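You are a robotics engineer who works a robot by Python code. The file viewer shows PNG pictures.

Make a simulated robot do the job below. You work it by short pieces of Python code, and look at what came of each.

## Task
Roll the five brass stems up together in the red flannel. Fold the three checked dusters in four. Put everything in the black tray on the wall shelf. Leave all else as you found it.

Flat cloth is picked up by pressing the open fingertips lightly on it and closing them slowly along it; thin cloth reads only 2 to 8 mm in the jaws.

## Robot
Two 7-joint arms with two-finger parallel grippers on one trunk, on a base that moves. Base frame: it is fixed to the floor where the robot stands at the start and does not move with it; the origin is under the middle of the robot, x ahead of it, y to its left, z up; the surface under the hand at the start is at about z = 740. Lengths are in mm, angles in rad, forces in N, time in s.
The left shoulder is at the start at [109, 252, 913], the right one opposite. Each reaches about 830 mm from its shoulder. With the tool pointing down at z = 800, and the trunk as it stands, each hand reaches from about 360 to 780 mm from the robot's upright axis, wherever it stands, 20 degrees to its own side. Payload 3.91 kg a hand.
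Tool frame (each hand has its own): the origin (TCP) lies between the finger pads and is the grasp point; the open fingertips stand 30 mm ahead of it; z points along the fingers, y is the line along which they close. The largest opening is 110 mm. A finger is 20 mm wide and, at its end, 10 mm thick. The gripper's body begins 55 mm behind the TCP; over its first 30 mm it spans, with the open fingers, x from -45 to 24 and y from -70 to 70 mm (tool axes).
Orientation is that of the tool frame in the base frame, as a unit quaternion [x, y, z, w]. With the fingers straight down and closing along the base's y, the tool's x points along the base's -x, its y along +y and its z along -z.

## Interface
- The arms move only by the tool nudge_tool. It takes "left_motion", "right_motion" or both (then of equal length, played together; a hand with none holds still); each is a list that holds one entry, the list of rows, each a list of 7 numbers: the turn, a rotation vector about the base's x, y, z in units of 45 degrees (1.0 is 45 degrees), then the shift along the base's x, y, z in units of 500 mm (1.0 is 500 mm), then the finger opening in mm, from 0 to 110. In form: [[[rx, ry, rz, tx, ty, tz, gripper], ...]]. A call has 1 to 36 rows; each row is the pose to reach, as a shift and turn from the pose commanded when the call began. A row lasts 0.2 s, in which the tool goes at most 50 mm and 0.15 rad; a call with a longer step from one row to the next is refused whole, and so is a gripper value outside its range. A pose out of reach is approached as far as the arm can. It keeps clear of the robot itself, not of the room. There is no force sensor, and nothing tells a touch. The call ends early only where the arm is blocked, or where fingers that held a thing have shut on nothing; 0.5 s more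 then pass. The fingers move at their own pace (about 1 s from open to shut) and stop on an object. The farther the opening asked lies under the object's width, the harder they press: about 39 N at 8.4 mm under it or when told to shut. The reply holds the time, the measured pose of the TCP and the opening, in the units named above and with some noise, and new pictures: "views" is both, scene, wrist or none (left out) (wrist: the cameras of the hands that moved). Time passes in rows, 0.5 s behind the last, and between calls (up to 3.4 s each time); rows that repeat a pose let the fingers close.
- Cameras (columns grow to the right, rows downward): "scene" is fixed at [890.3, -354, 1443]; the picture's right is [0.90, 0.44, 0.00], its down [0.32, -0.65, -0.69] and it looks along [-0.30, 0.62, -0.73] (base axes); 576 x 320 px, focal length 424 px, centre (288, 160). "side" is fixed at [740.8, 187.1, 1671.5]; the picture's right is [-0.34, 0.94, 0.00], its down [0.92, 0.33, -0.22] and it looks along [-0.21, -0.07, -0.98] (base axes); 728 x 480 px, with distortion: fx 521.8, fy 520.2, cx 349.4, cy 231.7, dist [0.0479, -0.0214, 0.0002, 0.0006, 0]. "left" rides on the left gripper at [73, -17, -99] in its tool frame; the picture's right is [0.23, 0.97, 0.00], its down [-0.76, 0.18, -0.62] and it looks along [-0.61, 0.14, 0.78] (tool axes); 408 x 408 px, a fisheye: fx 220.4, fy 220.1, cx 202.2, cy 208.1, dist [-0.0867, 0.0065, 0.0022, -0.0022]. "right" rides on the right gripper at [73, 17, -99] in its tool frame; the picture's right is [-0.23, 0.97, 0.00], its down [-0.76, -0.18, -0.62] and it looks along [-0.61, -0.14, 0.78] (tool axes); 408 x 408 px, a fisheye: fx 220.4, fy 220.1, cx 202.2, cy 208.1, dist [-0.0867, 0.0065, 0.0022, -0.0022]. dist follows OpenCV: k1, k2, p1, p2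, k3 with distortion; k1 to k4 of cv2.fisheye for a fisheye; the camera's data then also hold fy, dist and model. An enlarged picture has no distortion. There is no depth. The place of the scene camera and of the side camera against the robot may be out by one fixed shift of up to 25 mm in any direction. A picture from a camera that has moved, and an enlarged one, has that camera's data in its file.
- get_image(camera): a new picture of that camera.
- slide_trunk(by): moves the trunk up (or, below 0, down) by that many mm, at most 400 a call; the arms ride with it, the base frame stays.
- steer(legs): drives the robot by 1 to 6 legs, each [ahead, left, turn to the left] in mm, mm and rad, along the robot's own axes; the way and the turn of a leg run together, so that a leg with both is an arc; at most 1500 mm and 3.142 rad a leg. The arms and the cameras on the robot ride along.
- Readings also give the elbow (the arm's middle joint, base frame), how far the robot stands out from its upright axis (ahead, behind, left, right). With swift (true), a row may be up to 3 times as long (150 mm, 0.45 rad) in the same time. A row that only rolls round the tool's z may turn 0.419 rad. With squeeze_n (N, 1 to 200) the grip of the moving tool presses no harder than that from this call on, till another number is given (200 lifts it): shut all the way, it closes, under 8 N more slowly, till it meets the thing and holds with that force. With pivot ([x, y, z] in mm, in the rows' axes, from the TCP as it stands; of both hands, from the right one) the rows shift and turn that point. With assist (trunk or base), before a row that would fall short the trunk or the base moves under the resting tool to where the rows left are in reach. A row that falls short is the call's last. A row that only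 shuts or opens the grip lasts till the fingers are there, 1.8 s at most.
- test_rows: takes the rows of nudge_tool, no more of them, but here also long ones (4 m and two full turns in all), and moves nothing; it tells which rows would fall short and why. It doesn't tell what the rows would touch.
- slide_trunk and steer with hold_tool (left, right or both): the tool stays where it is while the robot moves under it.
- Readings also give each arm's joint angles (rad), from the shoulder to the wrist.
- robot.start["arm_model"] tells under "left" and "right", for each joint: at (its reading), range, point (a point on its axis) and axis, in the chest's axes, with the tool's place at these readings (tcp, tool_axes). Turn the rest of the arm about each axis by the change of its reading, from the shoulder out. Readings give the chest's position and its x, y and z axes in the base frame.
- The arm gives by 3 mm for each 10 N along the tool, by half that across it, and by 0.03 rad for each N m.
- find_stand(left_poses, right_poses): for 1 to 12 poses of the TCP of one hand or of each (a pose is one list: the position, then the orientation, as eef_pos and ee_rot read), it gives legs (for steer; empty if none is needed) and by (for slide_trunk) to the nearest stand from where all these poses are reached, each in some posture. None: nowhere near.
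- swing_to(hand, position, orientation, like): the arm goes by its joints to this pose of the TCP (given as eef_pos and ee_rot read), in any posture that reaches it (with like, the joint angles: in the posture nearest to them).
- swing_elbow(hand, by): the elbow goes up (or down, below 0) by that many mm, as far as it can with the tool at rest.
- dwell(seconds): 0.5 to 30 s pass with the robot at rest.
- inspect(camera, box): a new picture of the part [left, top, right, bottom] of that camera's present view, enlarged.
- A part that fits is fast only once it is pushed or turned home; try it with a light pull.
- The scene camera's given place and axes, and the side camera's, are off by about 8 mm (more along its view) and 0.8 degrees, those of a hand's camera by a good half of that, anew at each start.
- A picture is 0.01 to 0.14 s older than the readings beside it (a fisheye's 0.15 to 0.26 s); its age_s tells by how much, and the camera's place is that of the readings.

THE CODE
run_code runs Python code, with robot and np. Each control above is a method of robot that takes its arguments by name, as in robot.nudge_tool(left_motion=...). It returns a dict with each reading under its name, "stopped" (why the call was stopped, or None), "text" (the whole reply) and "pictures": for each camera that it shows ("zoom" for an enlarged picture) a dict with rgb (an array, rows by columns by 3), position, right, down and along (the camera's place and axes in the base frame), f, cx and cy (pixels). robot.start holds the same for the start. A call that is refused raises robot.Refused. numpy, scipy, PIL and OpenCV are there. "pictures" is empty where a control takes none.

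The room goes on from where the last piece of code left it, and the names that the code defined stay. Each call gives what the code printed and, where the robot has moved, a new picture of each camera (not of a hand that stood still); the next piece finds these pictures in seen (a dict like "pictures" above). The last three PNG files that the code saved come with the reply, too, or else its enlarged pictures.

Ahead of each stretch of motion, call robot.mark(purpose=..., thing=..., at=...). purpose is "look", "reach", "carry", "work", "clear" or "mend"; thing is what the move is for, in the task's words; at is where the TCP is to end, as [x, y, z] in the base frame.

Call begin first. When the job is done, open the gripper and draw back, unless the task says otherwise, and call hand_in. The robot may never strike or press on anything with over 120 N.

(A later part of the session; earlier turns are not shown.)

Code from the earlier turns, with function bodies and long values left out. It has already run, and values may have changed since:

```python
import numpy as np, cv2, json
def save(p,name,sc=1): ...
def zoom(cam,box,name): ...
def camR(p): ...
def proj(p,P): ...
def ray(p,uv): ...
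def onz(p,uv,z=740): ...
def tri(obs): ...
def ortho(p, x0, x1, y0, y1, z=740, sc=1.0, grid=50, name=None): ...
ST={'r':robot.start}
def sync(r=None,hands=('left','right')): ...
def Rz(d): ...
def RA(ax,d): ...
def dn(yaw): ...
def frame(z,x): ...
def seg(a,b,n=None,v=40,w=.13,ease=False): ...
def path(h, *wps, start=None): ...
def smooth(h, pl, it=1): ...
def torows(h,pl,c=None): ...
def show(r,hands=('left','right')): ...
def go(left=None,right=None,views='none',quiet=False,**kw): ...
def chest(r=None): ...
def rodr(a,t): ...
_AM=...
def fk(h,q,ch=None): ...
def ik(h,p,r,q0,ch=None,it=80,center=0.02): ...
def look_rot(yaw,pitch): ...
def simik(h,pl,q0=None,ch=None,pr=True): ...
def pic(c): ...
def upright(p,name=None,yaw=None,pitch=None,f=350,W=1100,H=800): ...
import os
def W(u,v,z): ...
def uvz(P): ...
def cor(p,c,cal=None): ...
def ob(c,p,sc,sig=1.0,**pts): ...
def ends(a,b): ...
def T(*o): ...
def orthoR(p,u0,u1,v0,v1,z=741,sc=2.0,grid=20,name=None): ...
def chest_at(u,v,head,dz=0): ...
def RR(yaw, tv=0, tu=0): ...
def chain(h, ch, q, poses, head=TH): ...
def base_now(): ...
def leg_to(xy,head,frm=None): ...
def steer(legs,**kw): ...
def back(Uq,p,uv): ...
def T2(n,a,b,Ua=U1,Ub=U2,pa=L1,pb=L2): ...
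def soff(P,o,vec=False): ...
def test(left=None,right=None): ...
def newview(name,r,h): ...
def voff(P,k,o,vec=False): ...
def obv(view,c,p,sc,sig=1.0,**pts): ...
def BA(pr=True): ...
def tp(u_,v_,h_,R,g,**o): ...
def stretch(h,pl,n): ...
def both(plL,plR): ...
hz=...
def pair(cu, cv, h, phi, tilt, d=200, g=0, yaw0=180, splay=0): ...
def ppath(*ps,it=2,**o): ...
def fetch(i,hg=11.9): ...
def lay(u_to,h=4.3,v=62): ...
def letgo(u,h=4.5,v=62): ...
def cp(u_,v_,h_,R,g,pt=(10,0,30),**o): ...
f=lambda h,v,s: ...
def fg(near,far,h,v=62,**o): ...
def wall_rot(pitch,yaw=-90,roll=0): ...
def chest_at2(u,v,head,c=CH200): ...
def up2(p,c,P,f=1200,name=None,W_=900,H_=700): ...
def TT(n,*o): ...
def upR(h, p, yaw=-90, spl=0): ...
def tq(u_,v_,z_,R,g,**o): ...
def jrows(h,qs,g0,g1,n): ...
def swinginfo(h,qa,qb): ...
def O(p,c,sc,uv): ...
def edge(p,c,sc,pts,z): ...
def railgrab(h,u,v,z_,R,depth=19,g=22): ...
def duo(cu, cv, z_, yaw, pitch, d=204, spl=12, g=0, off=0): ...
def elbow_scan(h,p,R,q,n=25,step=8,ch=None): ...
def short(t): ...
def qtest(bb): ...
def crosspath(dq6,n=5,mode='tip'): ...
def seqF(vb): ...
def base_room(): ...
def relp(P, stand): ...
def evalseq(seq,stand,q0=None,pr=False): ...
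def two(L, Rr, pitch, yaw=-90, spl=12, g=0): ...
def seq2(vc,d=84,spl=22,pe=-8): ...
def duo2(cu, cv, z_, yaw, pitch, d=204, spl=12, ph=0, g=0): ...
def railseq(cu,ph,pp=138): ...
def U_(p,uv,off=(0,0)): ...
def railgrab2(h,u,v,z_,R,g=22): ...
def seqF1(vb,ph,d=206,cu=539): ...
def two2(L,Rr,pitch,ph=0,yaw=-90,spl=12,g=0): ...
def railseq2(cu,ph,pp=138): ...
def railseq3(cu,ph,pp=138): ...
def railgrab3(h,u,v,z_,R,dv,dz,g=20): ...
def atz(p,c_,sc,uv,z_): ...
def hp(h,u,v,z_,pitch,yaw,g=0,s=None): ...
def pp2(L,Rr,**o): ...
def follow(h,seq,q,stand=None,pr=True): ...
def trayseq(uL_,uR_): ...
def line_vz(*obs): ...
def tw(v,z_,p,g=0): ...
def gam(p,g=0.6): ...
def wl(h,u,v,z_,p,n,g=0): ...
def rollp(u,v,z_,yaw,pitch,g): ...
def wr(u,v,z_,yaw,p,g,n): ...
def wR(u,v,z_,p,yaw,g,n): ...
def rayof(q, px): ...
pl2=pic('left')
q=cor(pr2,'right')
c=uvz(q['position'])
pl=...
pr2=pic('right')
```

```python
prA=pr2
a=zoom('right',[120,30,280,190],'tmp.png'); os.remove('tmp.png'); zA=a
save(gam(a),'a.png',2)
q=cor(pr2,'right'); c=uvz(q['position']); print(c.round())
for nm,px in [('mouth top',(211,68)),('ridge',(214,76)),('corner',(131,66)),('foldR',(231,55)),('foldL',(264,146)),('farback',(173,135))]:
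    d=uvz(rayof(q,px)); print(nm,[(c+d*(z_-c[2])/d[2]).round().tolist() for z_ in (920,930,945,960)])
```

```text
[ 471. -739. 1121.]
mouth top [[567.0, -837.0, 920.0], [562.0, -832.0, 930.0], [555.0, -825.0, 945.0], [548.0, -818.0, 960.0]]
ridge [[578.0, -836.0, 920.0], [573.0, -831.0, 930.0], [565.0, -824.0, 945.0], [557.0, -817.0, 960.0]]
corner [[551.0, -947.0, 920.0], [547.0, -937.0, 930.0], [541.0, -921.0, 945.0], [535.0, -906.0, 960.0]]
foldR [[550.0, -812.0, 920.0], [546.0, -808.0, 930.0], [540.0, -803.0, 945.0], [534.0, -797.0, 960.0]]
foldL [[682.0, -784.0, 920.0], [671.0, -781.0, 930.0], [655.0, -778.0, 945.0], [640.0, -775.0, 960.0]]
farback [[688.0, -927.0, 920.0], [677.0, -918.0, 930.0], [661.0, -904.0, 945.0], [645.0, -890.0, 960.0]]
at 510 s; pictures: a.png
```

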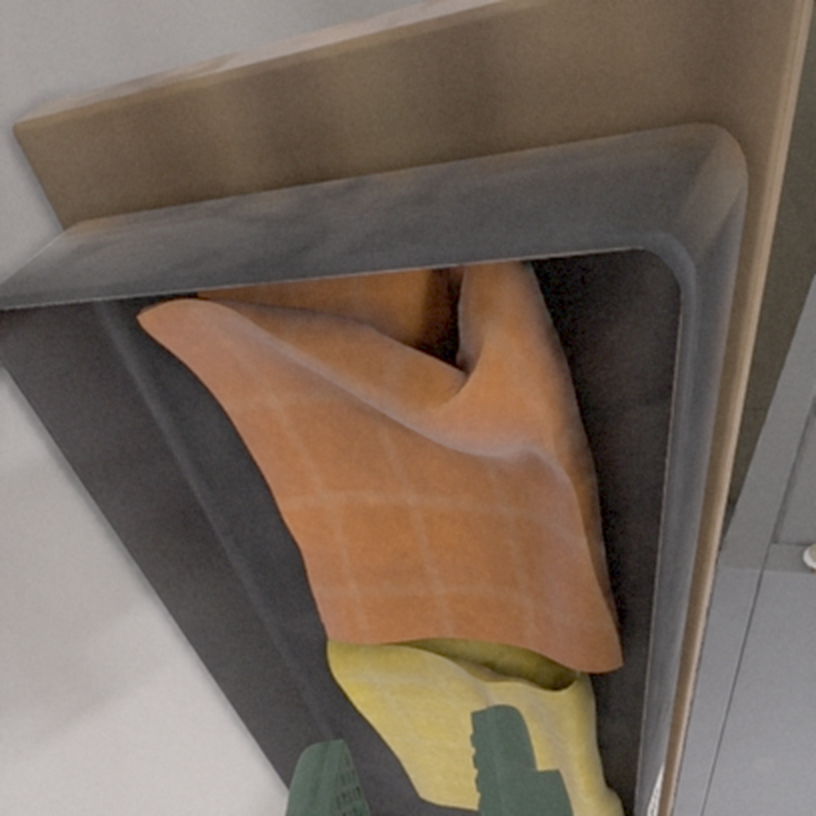

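```python
def wS(u,v,z_,p,s,g,n): return (*hp('right',u,v,z_,p,-90,g,s=s),dict(n=n))
pl=smooth('right',path('right',wS(574,-842,990,16,20,12,3)),1)
qtest(dict(right=pl+path('right',wS(568,-824,933,12,16,12,4),start=pl[-1])))
print(_AM['right']['rg'])
```

```text
7 every row is in reach
[[-1.15192  2.96706]
 [-0.40143  2.56563]
 [-2.56563  2.56563]
 [ 0.03491  2.51327]
 [-2.86234  2.86234]
 [-2.00713  2.00713]
 [-3.00197  3.00197]]
at 510 s; pictures: scene, side
```

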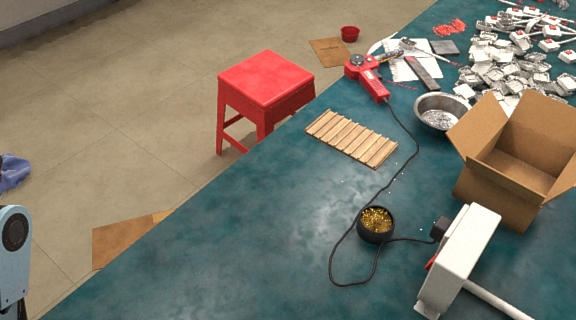

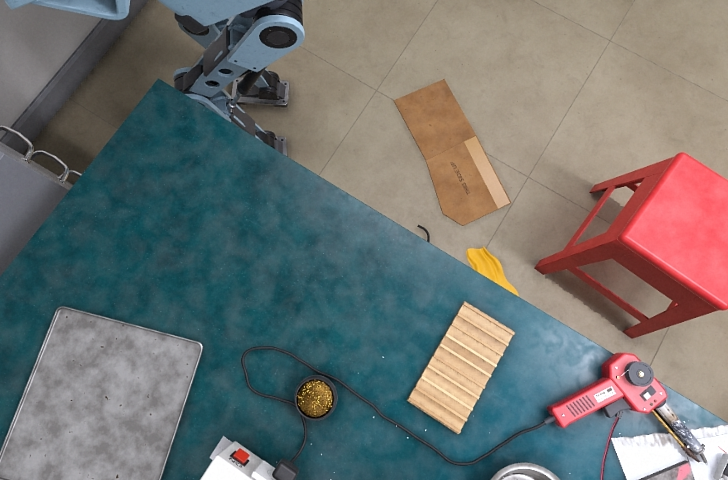

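```python
pl=smooth('right',path('right',wS(576,-838,1000,12,10,12,3)),1)
robot.mark(purpose='reach',thing='orange checked duster',at=[float(x) for x in pl[-1][0]])
r=go(right=pl)
prB=pic('right')
a=zoom('right',[100,30,300,230],'tmp.png'); os.remove('tmp.png'); zB=a
save(gam(a),'a.png',2); save(gam(prB),'b.png',2)
```

```text
right [ 370.7 -939.1 1028.7] err [ 0.  -0.8 -0.2] 0.001 grip 11.4 q [2.194, -0.044, -1.393, 1.058, 1.363, -1.62, 0.052]
t 511.0 stopped None chest [136.4, -431.6, 1116.7]
at 512 s; pictures: scene, right, side, a.png, b.png
```

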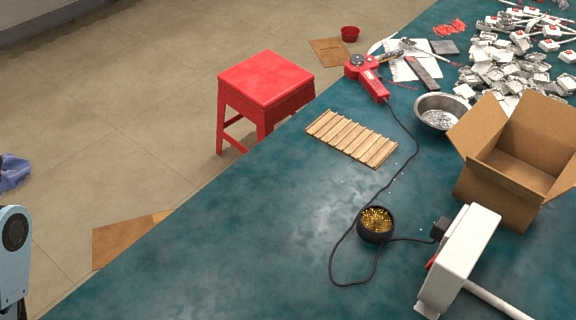

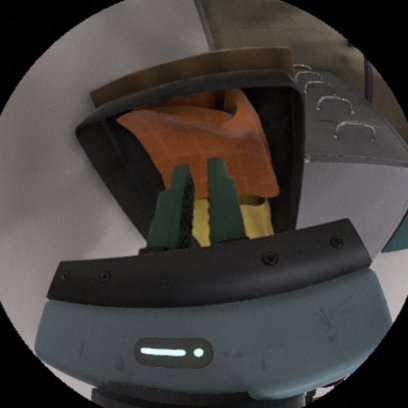

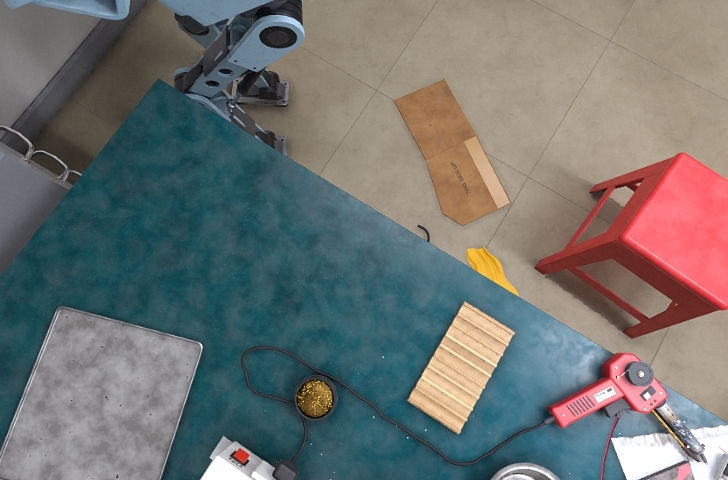

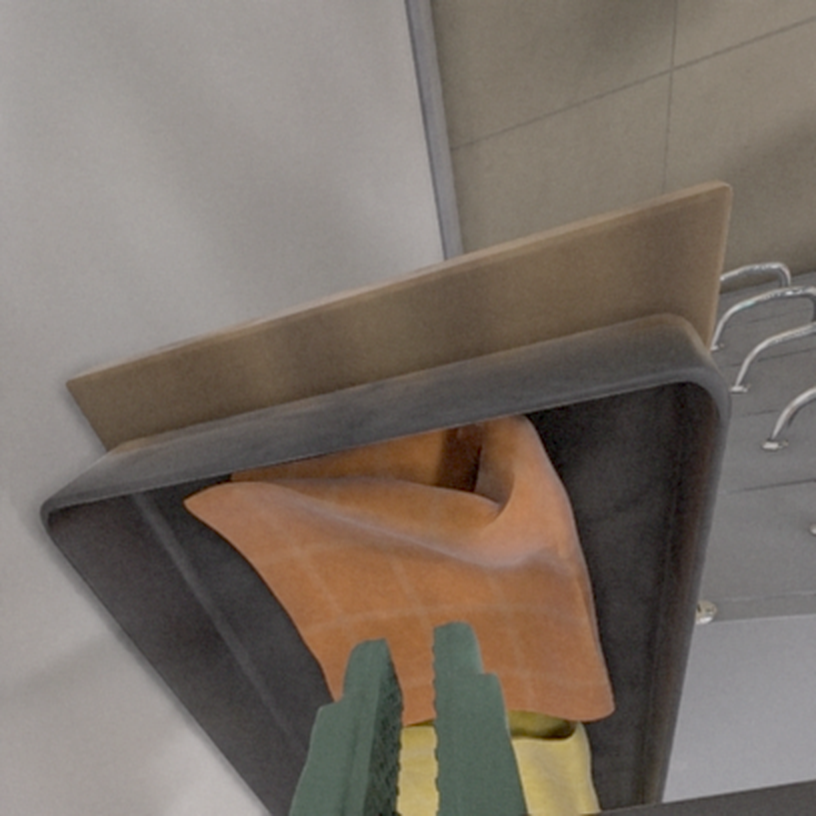

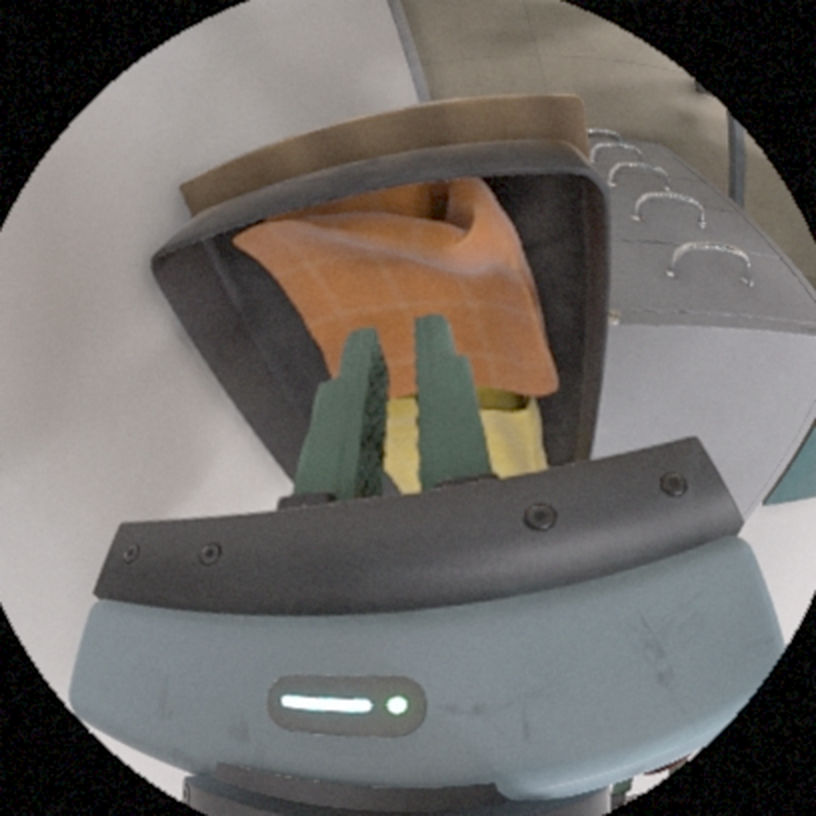

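```python
def rayz(z_,px):
    q=cor(z_,'right'); x=(px[0]-q['cx'])/q['f']; y=(px[1]-q['cy'])/q['f']
    d=x*np.array(q['right'])+y*np.array(q['down'])+np.array(q['along']); return np.array(q['position']),d/np.linalg.norm(d)
def corz(z_,full):
    # apply the full picture's correction to the zoom
    qf=cor(full,'right'); Rf=camR(full); Rc=camR(qf); D=Rc.T@Rf
    q=dict(z_); q['position']=qf['position']
    for k in ('right','down','along'): q[k]=D@np.array(z_[k])
    return q
def tri2(qs,pxs):
    A=np.zeros((3,3)); b=np.zeros(3); L=[]
    for q,px in zip(qs,pxs):
        x=(px[0]-q['cx'])/q['f']; y=(px[1]-q['cy'])/q['f']
        d=x*np.array(q['right'])+y*np.array(q['down'])+np.array(q['along']); d/=np.linalg.norm(d)
        M=np.eye(3)-np.outer(d,d); A+=M; b+=M@q['position']; L.append((M,q['position']))
    P=np.linalg.solve(A,b); return uvz(P).round(),[round(float(np.linalg.norm(M@(P-c))),1) for M,c in L]
qs=[corz(zA,prA),corz(zB,prB)]
for nm,a_,b_ in [('mouth',(468,375),(503,510)),('corner',(137,317),(184,503)),('foldL',(622,665),(613,713)),('ridge',(535,452),(545,555)),('rimcorner',(675,262),(712,392))]:
    print(nm,tri2(qs,[np.array(a_)/2,np.array(b_)/2]))
```

```text
mouth (array([ 555., -816.,  957.]), [0.5, 0.5])
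corner (array([ 544., -926.,  943.]), [0.5, 0.5])
foldL (array([ 667., -781.,  933.]), [0.3, 0.3])
ridge (array([ 580., -806.,  942.]), [0.7, 0.7])
rimcorner (array([ 531., -768.,  967.]), [0.0, 0.0])
at 512 s; pictures: none, as the robot has not moved
```

```python
pl=smooth('right',path('right',wS(563,-833,966,9,10,12,2),wS(561,-824,938,7,10,12,2),wS(561,-820,930,7,10,12,2)),1)
robot.mark(purpose='work',thing='orange checked duster',at=[float(x) for x in pl[-1][0]])
r=go(right=pl)
a=pic('right'); save(gam(a),'a.png',2)
```

```text
right [ 359.4 -920.5  960.3] err [-0.1 -0.6  1. ] 0.005 grip 11.4 q [2.065, 0.031, -1.424, 1.204, 1.36, -1.548, 0.136]
t 513.6 stopped None chest [136.3, -431.8, 1118.2]
at 514 s; pictures: scene, right, side, a.png
```

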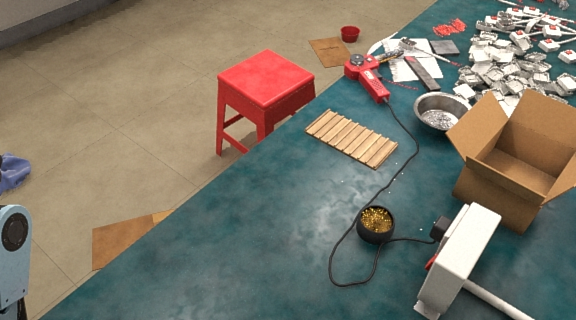

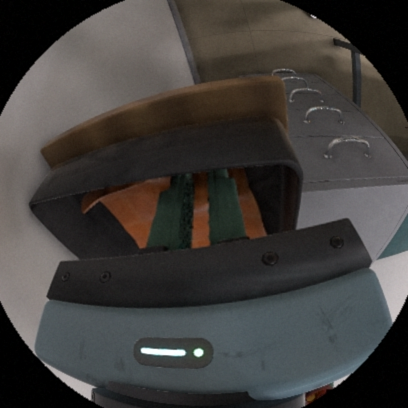

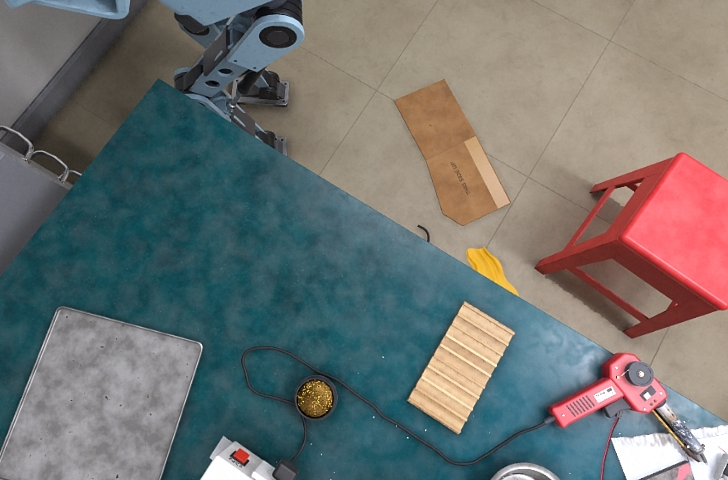

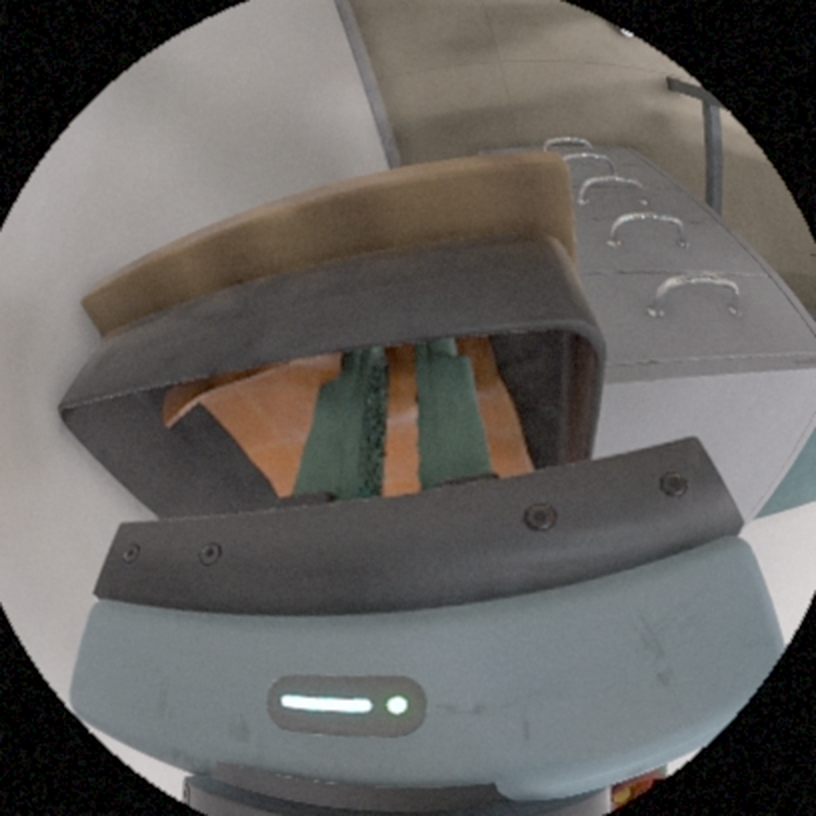

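```python
pl=smooth('right',path('right',wS(562,-819,960,8,10,12,2),wS(566,-815,1030,18,12,12,3)),1)
robot.mark(purpose='clear',thing='orange checked duster',at=[float(x) for x in pl[-1][0]])
r=go(right=pl)
prC=pic('right')
a=zoom('right',[100,30,300,230],'tmp.png'); os.remove('tmp.png'); zC=a
save(gam(a),'a.png',2)
up2(gam(prC),'right',W(600,-870,930),f=800,name='c.png');
```

```text
right [ 364.5 -911.6 1057.8] err [-1.2 -1.  -0.1] 0.004 grip 11.4 q [2.246, 0.002, -1.405, 1.258, 1.326, -1.649, 0.185]
t 515.9 stopped None chest [136.3, -431.9, 1118.1]
at 516 s; pictures: scene, right, side, a.png, c.png
```

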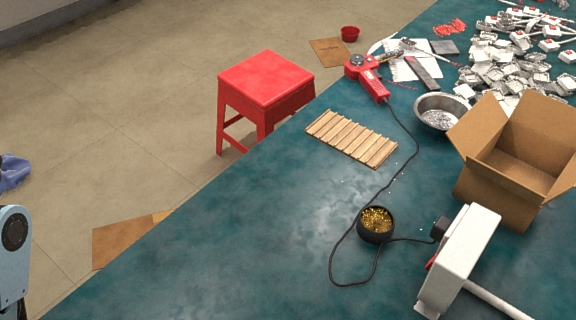

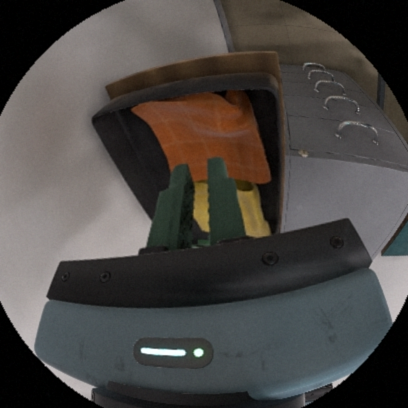

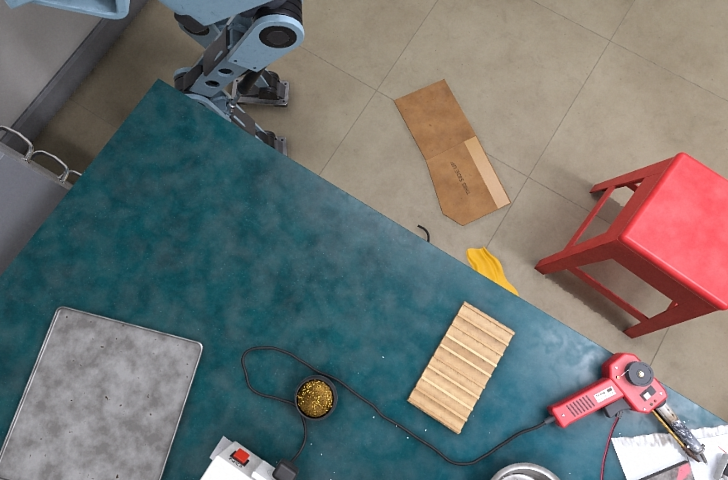

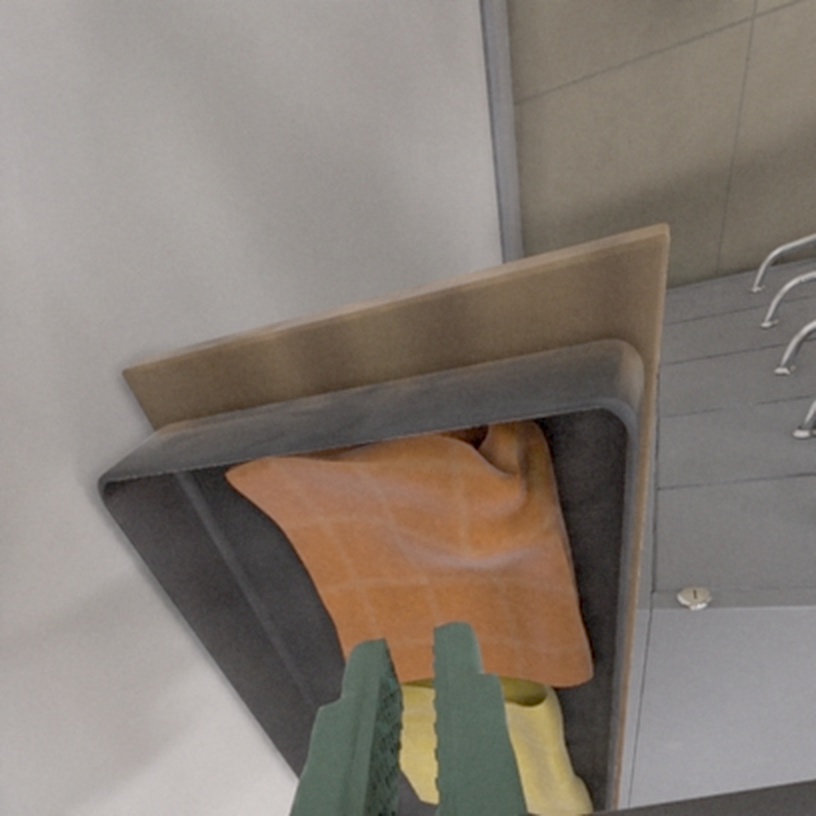

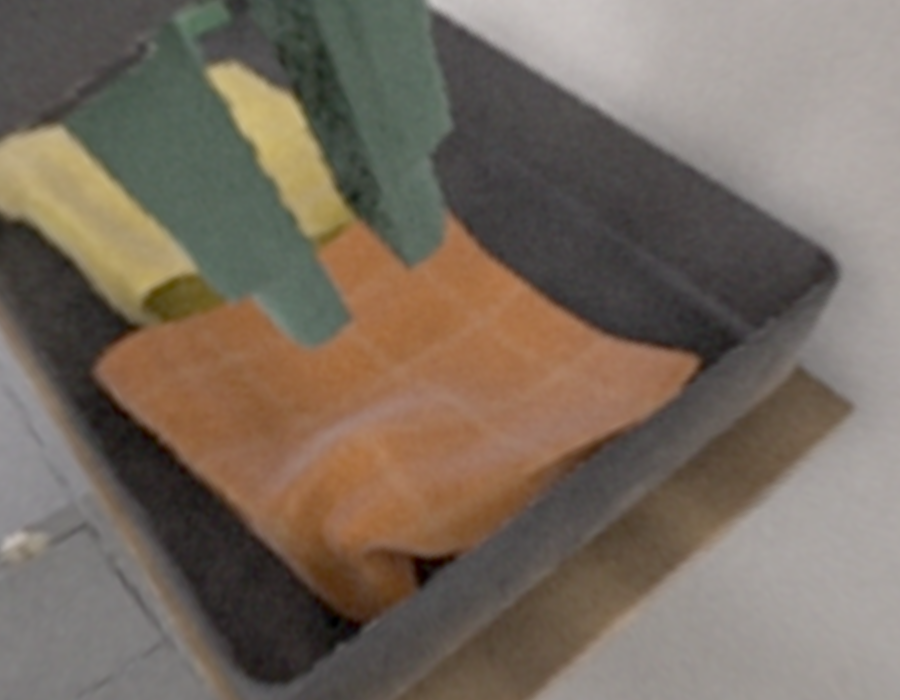

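```python
plR=smooth('right',path('right',wS(490,-812,1062,22,18,12,3),wS(445,-810,1066,26,22,12,3)),2)
plL=smooth('left',path('left',wr(780,-780,1090,-84,12,18,4),wr(705,-852,1040,-90,16,18,4),wr(680,-878,992,-90,18,18,4)),3)
qtest(dict(left=plL,right=plR+[plR[-1]]*(len(plL)-len(plR))))
ext=path('left',wr(678,-922,942,-90,19,18,4),start=plL[-1])
qtest(dict(left=plL+ext))
r=ST['r']
for h,pl in (('left',plL+ext),('right',plR)):
    follow(h,[{h:tuple(p)} for p in pl[2::3]],np.array(r[h+'_joints']) if h+'_joints' in r else np.array([v for k,v in r.items() if k.startswith(h) and 'joint' in k][0]))
```

```text
12 every row is in reach
16 every row is in reach
   left [(0, 0.26, [730, -433, 1200]), (0, 0.38, [710, -470, 1186]), (0, 0.49, [694, -495, 1166]), (0, 0.57, [687, -506, 1146]), (0, 0.6, [658, -534, 1127])] [ 2.1  0.2 -1.5  0.8  1.5 -1.4 -1.5]
   right [(0, 0.39, [144, -841, 1187]), (0, 0.41, [91, -856, 1191])] [ 2.3  0.4 -1.4  2.   1.3 -1.6  0.4]
at 516 s; pictures: scene, side
```

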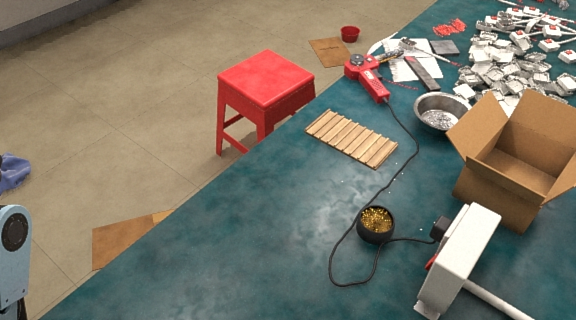

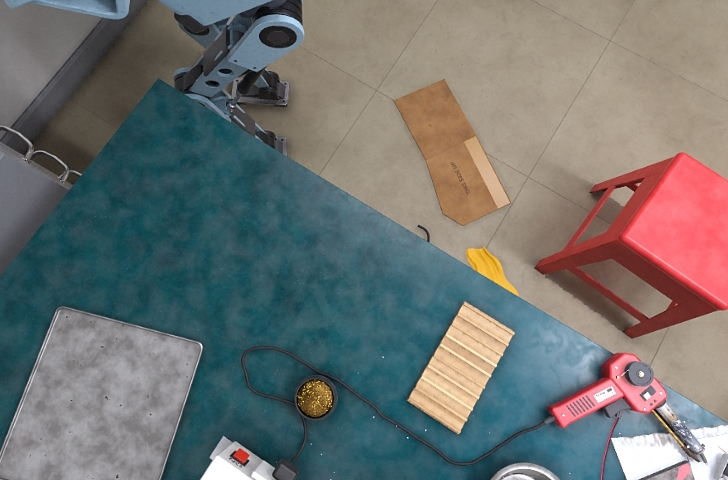

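```python
plR=smooth('right',path('right',wS(490,-803,1062,22,18,12,3),wS(445,-797,1066,26,22,12,3)),2)
robot.mark(purpose='carry',thing='red flannel roll with the five brass stems',at=[float(x) for x in plL[-1][0]])
r=go(left=plL,right=plR)
pr2=pic('right'); pl2=pic('left')
save(gam(pr2),'a.png',2); save(gam(pl2),'b.png',2)
up2(gam(pr2),'right',W(600,-880,960),f=1100,name='c.png');
```

```text
left [ 467.1 -999.6 1021. ] err [-1.8 -1.   0.5] 0.005 grip 27.3 q [2.171, 0.307, -1.431, 0.979, 1.518, -1.449, -1.456]
right [ 246.7 -862.9 1090.8] err [-0.9 -1.1 -0.2] 0.005 grip 11.4 q [2.265, 0.401, -1.332, 1.974, 1.278, -1.679, 0.428]
t 519.6 stopped None chest [136.1, -431.2, 1119.5]
at 521 s; pictures: scene, right, left, side, a.png, b.png, c.png
```

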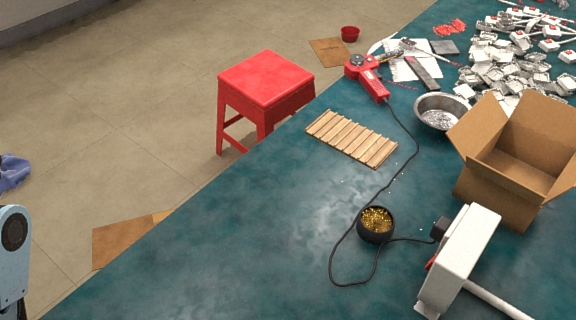

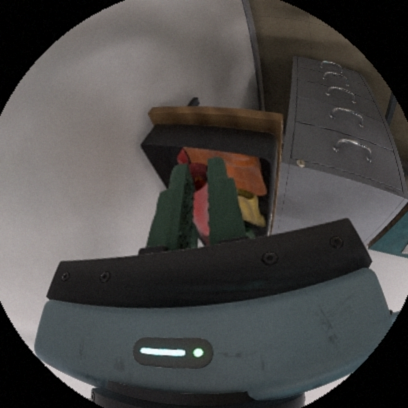

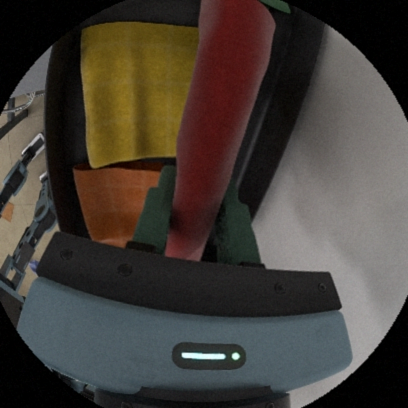

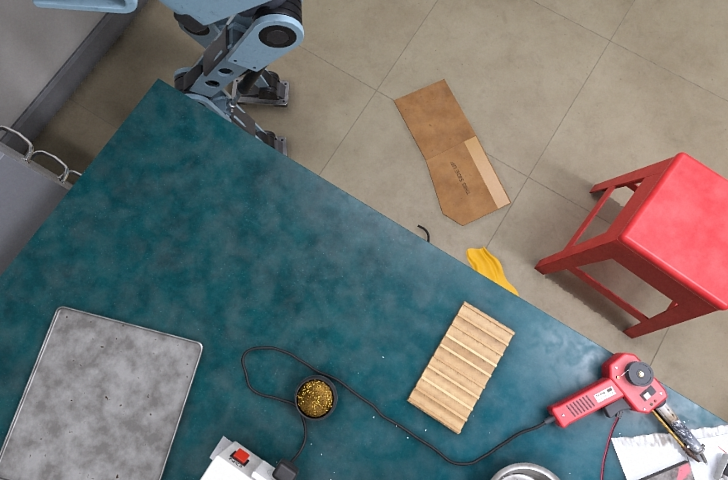

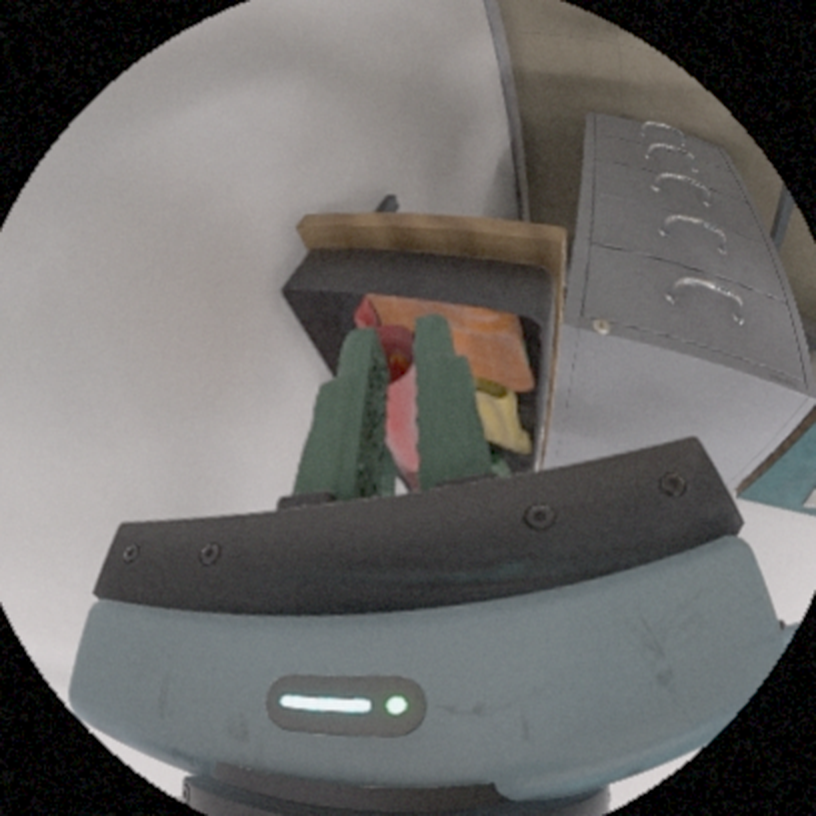

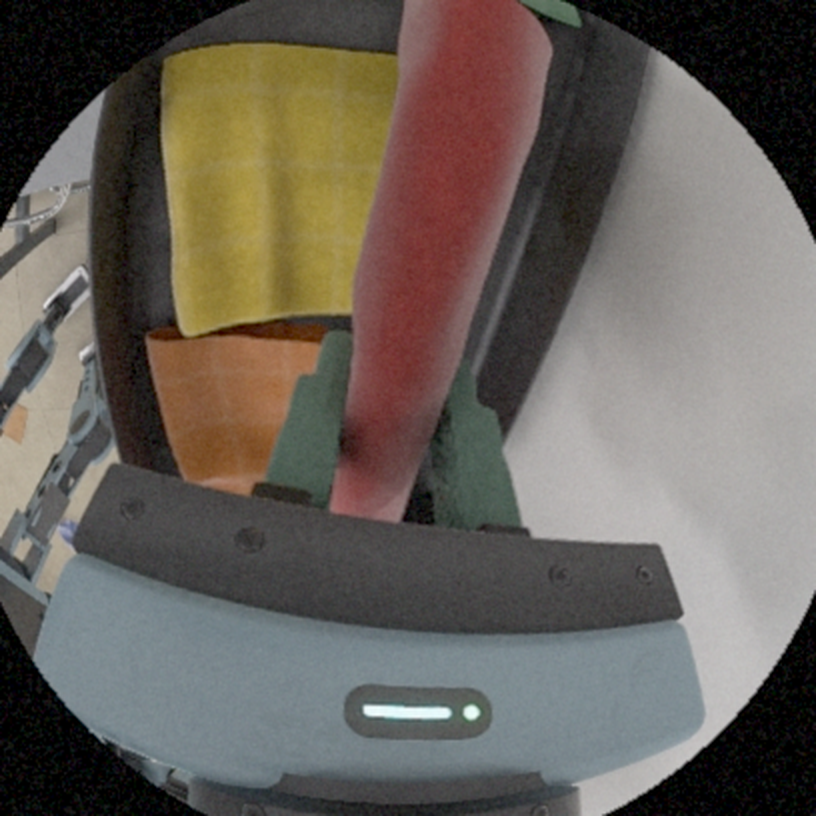

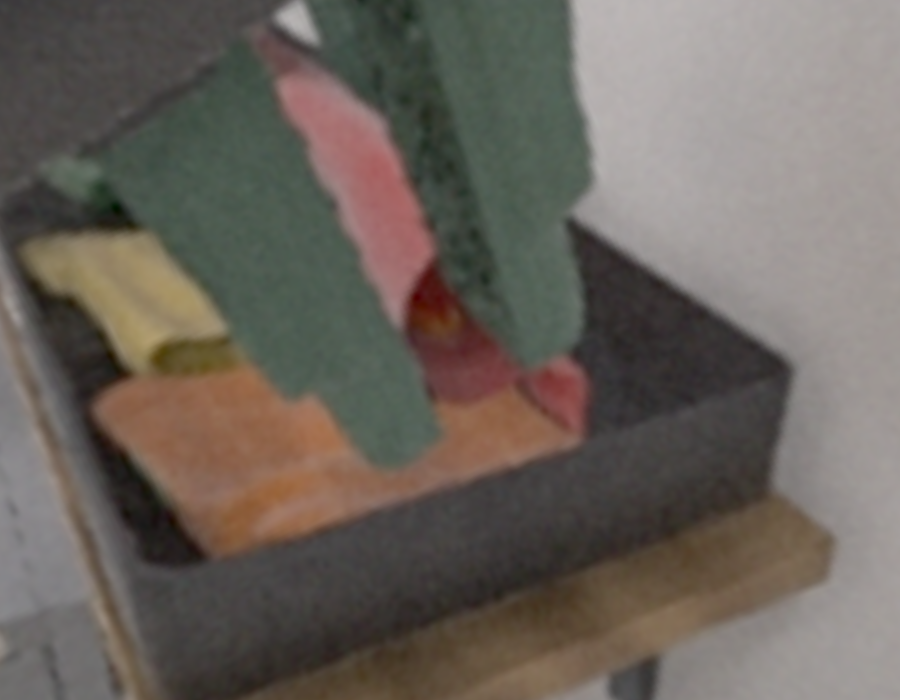

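```python
plL=path('left',wr(680,-880,982,-90,18,18,4))
plR=path('right',(None,None,110,dict(n=4)))
robot.mark(purpose='carry',thing='red flannel roll with the five brass stems',at=[float(x) for x in plL[-1][0]])
r=go(left=plL,right=plR)
pr2=pic('right'); pl2=pic('left')
a=hz('right',W(570,-890,965),45); zR=a
save(gam(pl2),'b.png',2)
up2(gam(a),'right',W(570,-890,965),f=1800,name='c.png');
save(gam(a),'a.png',2)
```

```text
left [  466.6 -1001.7  1010.6] err [-1.8 -1.1  0.1] 0.004 grip 27.3 q [2.155, 0.304, -1.433, 0.977, 1.51, -1.433, -1.457]
right [ 246.7 -862.9 1090.4] err [-0.9 -1.1 -0.6] 0.005 grip 110.1 q [2.265, 0.401, -1.332, 1.974, 1.278, -1.679, 0.428]
t 522.1 stopped None chest [136.1, -431.3, 1119.5]
at 523 s; pictures: scene, right, left, side, b.png, c.png, a.png
```

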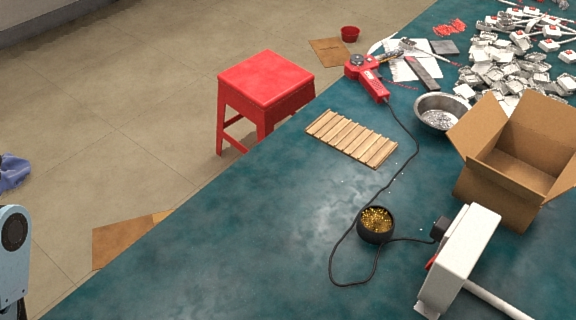

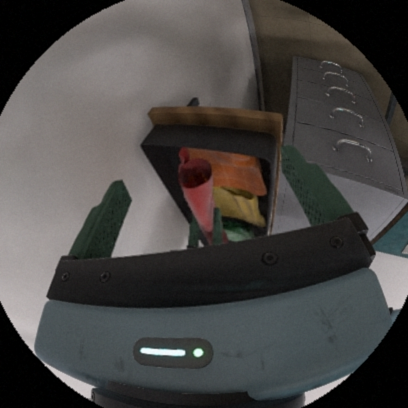

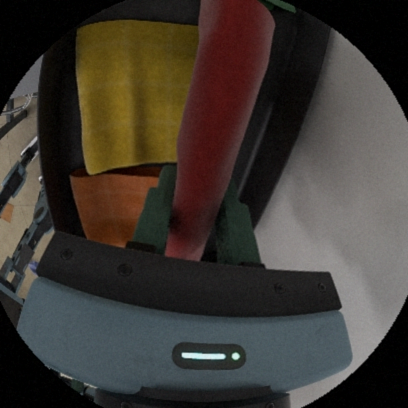

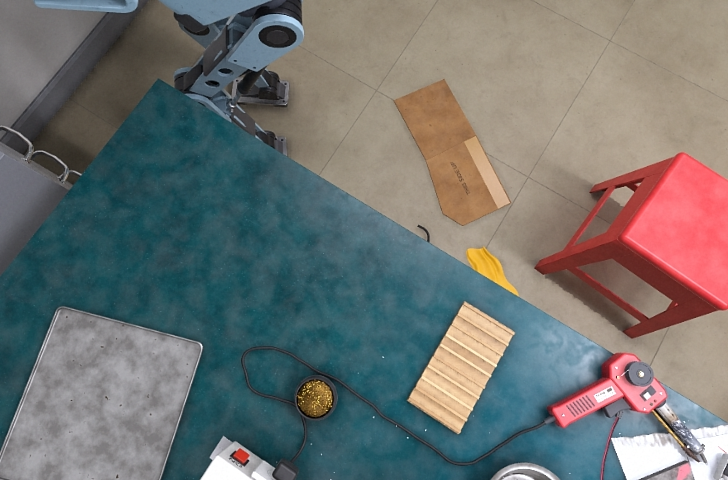

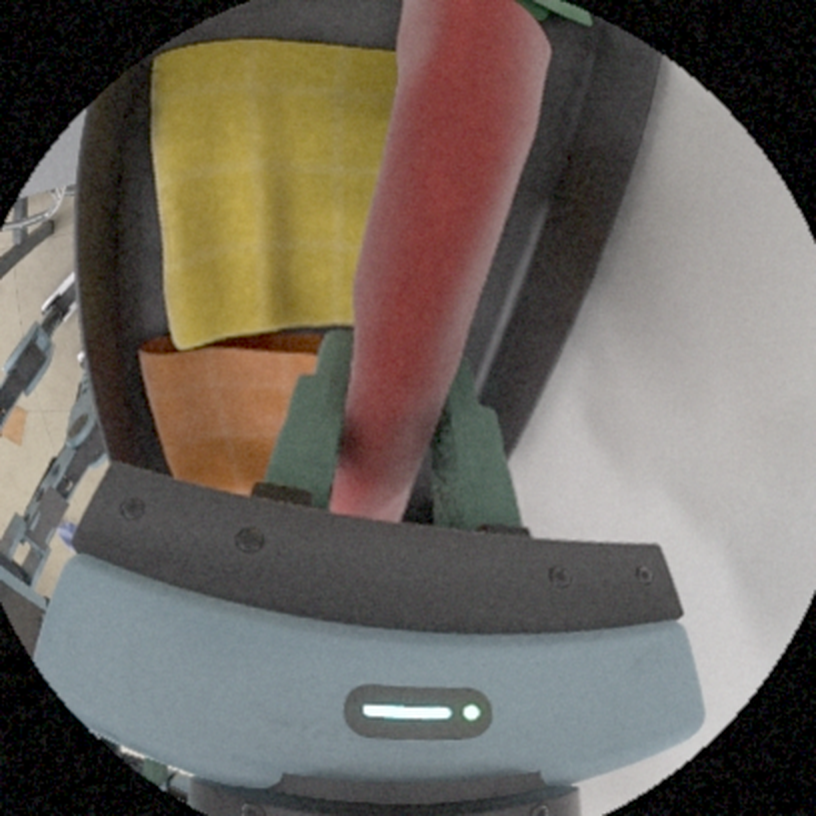

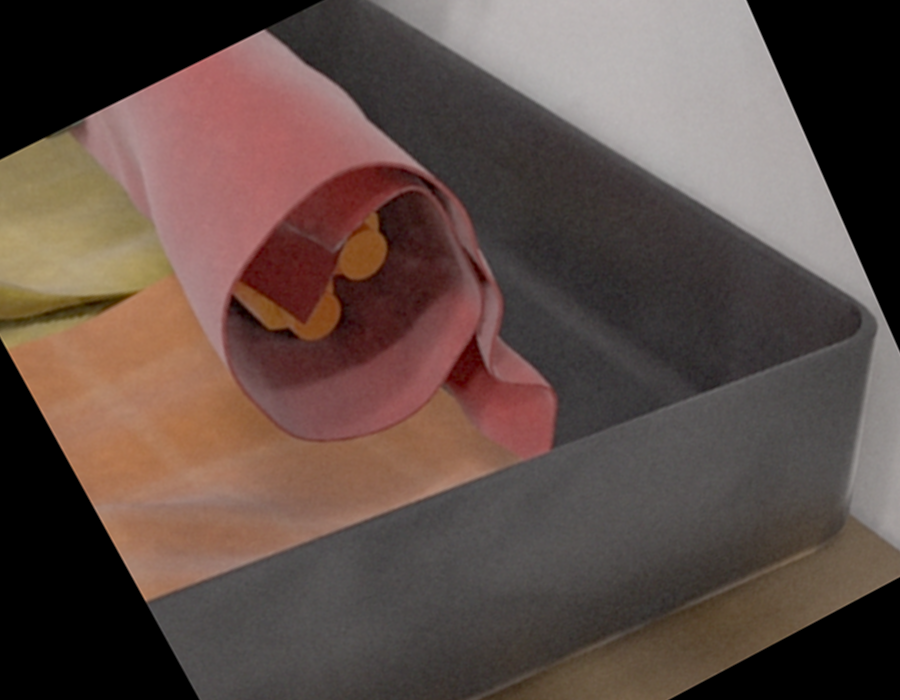

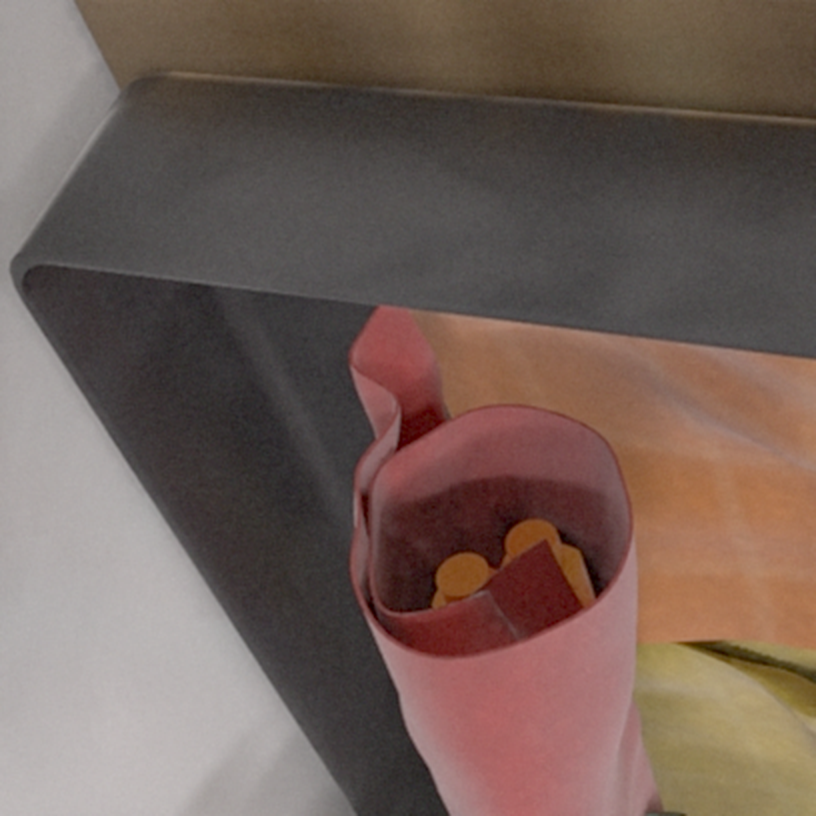

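```python
q=corz(zR,pr2); c=uvz(q['position']); print(c.round())
def dz(q,px):
    x=(px[0]-q['cx'])/q['f']; y=(px[1]-q['cy'])/q['f']
    d=x*np.array(q['right'])+y*np.array(q['down'])+np.array(q['along']); return uvz(d/np.linalg.norm(d))
for nm,px in [('top',(470,655)),('bottom',(520,405)),('wallside',(353,560)),('robotside',(632,520)),('kink in',(400,420)),('kink out',(350,360)),('lowest',(380,305)),('stem',(462,575))]:
    d=dz(q,np.array(px)/2); print(nm,[(c+d*(u-c[0])/d[0]).round().tolist() for u in (540,550,560,570,580)])
for nm,px in [('rim corner',(20,268)),('rim',(600,330)),('backrim',(340,780))]:
    d=dz(q,np.array(px)/2); print(nm,[(c+d*(z_-c[2])/d[2]).round().tolist() for z_ in (967,)])
q=cor(pl2,'left'); c=uvz(q['position']); print(c.round())
for nm,px,z_ in [('backrim',(328,40),967),('backrim',(300,140),967),('backrim',(256,228),967),('backfloor',(272,105),920),('backfloor',(240,195),920),('frontrim',(40,130),967),('yel back',(197,25),928)]:
    d=uvz(ray(q,px)); print(nm,(c+d*(z_-c[2])/d[2]).round())
```

```text
[ 331. -742. 1139.]
top [[540.0, -849.0, 1022.0], [550.0, -854.0, 1017.0], [560.0, -859.0, 1011.0], [570.0, -864.0, 1005.0], [580.0, -870.0, 1000.0]]
bottom [[540.0, -859.0, 976.0], [550.0, -865.0, 968.0], [560.0, -870.0, 960.0], [570.0, -876.0, 953.0], [580.0, -882.0, 945.0]]
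wallside [[540.0, -874.0, 1010.0], [550.0, -880.0, 1004.0], [560.0, -887.0, 998.0], [570.0, -893.0, 991.0], [580.0, -899.0, 985.0]]
robotside [[540.0, -834.0, 994.0], [550.0, -838.0, 987.0], [560.0, -842.0, 980.0], [570.0, -847.0, 973.0], [580.0, -851.0, 966.0]]
kink in [[540.0, -878.0, 983.0], [550.0, -884.0, 975.0], [560.0, -891.0, 968.0], [570.0, -897.0, 960.0], [580.0, -904.0, 953.0]]
kink out [[540.0, -892.0, 972.0], [550.0, -899.0, 964.0], [560.0, -906.0, 956.0], [570.0, -913.0, 948.0], [580.0, -920.0, 940.0]]
lowest [[540.0, -892.0, 960.0], [550.0, -899.0, 951.0], [560.0, -906.0, 943.0], [570.0, -913.0, 934.0], [580.0, -920.0, 925.0]]
stem [[540.0, -856.0, 1009.0], [550.0, -861.0, 1003.0], [560.0, -867.0, 997.0], [570.0, -872.0, 990.0], [580.0, -878.0, 984.0]]
rim corner [[534.0, -959.0, 967.0]]
rim [[531.0, -847.0, 967.0]]
backrim [[719.0, -960.0, 967.0]]
[ 756. -829. 1098.]
backrim [ 825. -967.  967.]
backrim [ 719. -972.  967.]
backrim [ 613. -969.  967.]
backfloor [ 736. -966.  920.]
backfloor [ 621. -968.  920.]
frontrim [ 712. -770.  967.]
yel back [ 792. -870.  928.]
at 523 s; pictures: none, as the robot has not moved
```

```python
plL=smooth('left',path('left',wr(680,-881,964,-90,19,18,2),wr(680,-900,953,-90,20,18,2),wr(680,-926,946,-90,21,18,3)),1)
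robot.mark(purpose='carry',thing='red flannel roll with the five brass stems',at=[float(x) for x in plL[-1][0]])
r=go(left=plL)
pr2=pic('right'); pl2=pic('left')
a=hz('right',W(570,-910,950),45); zR=a
save(gam(pl2),'b.png',2)
up2(gam(a),'right',W(570,-910,950),f=1800,name='c.png');
```

```text
left [  456.4 -1044.3   977.2] err [-2.1 -0.3  3.2] 0.006 grip 27.0 q [2.098, 0.154, -1.414, 0.707, 1.47, -1.319, -1.576]
t 525.8 stopped None chest [135.8, -430.8, 1119.6]
at 527 s; pictures: scene, left, side, b.png, c.png
```

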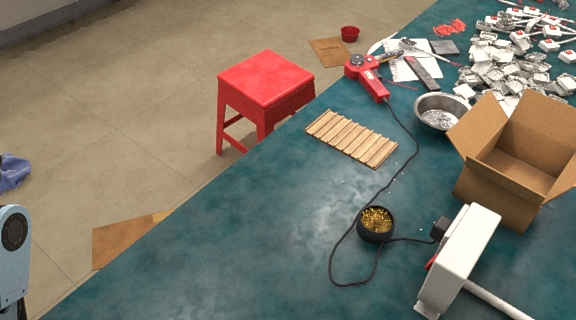

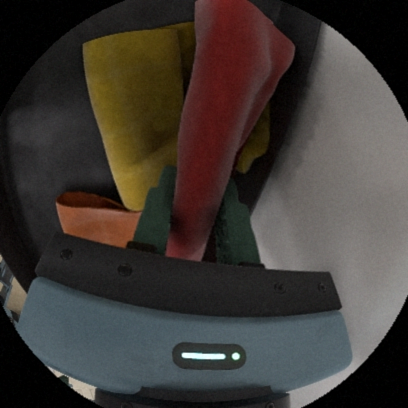

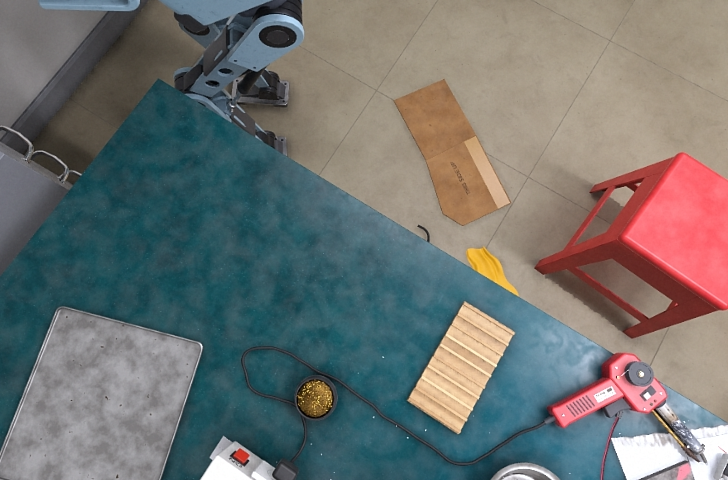

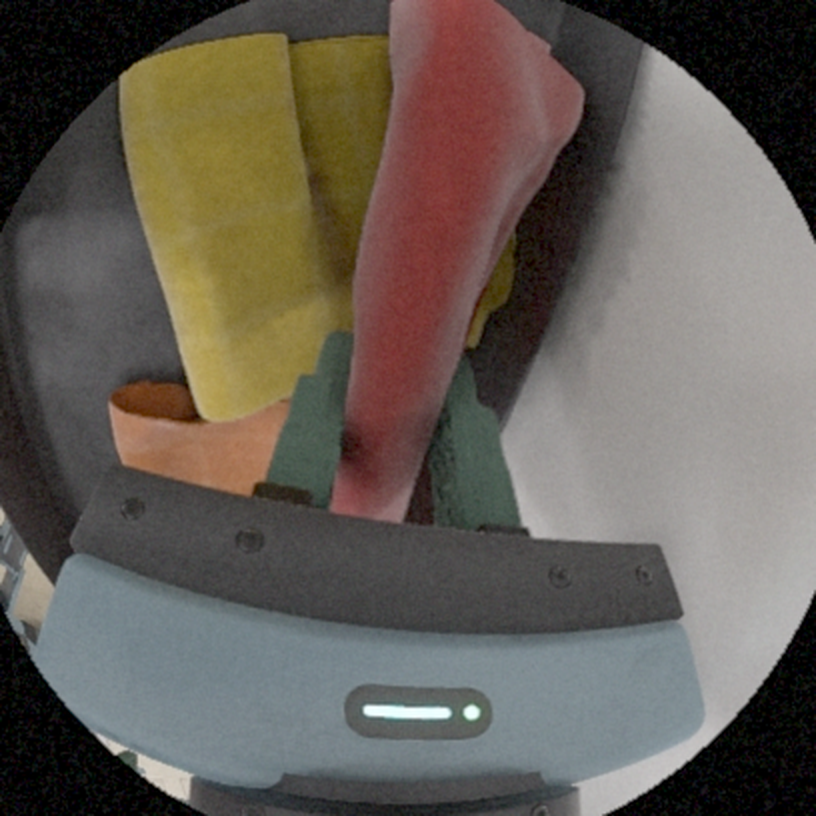

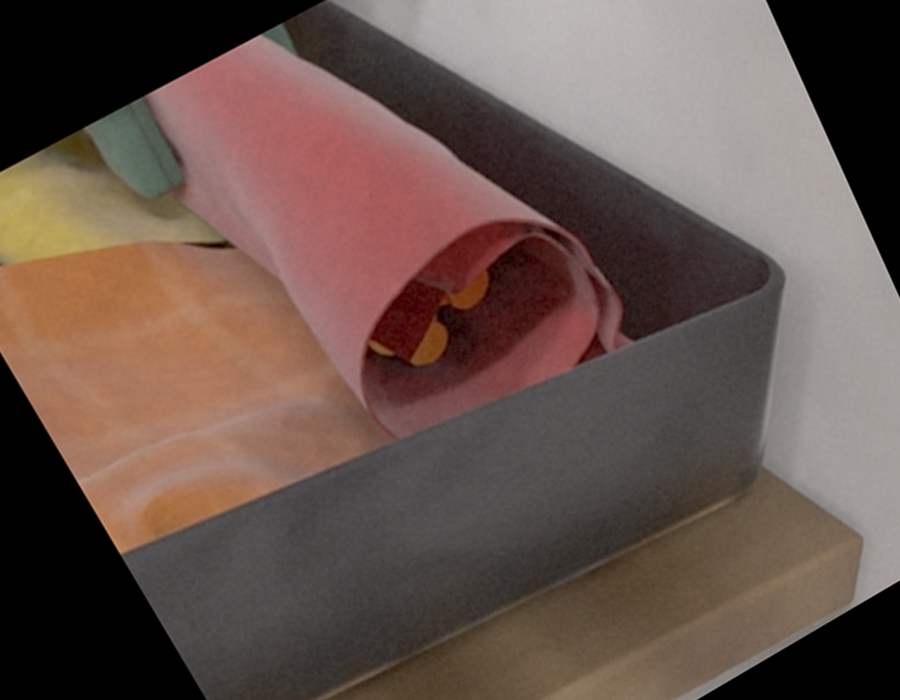

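```python
orthoR(cor(gam(pl2),'left'),600,860,-990,-750,z=930,sc=3,name='a.png');
a=zoom('left',[40,0,300,260],'tmp.png'); os.remove('tmp.png'); zL=a; save(gam(a),'b.png',2)
a=hz('right',W(680,-860,935),50); up2(gam(a),'right',W(680,-860,935),f=2200,name='c.png');
```

```text
at 531 s; pictures: a.png, b.png, c.png
```

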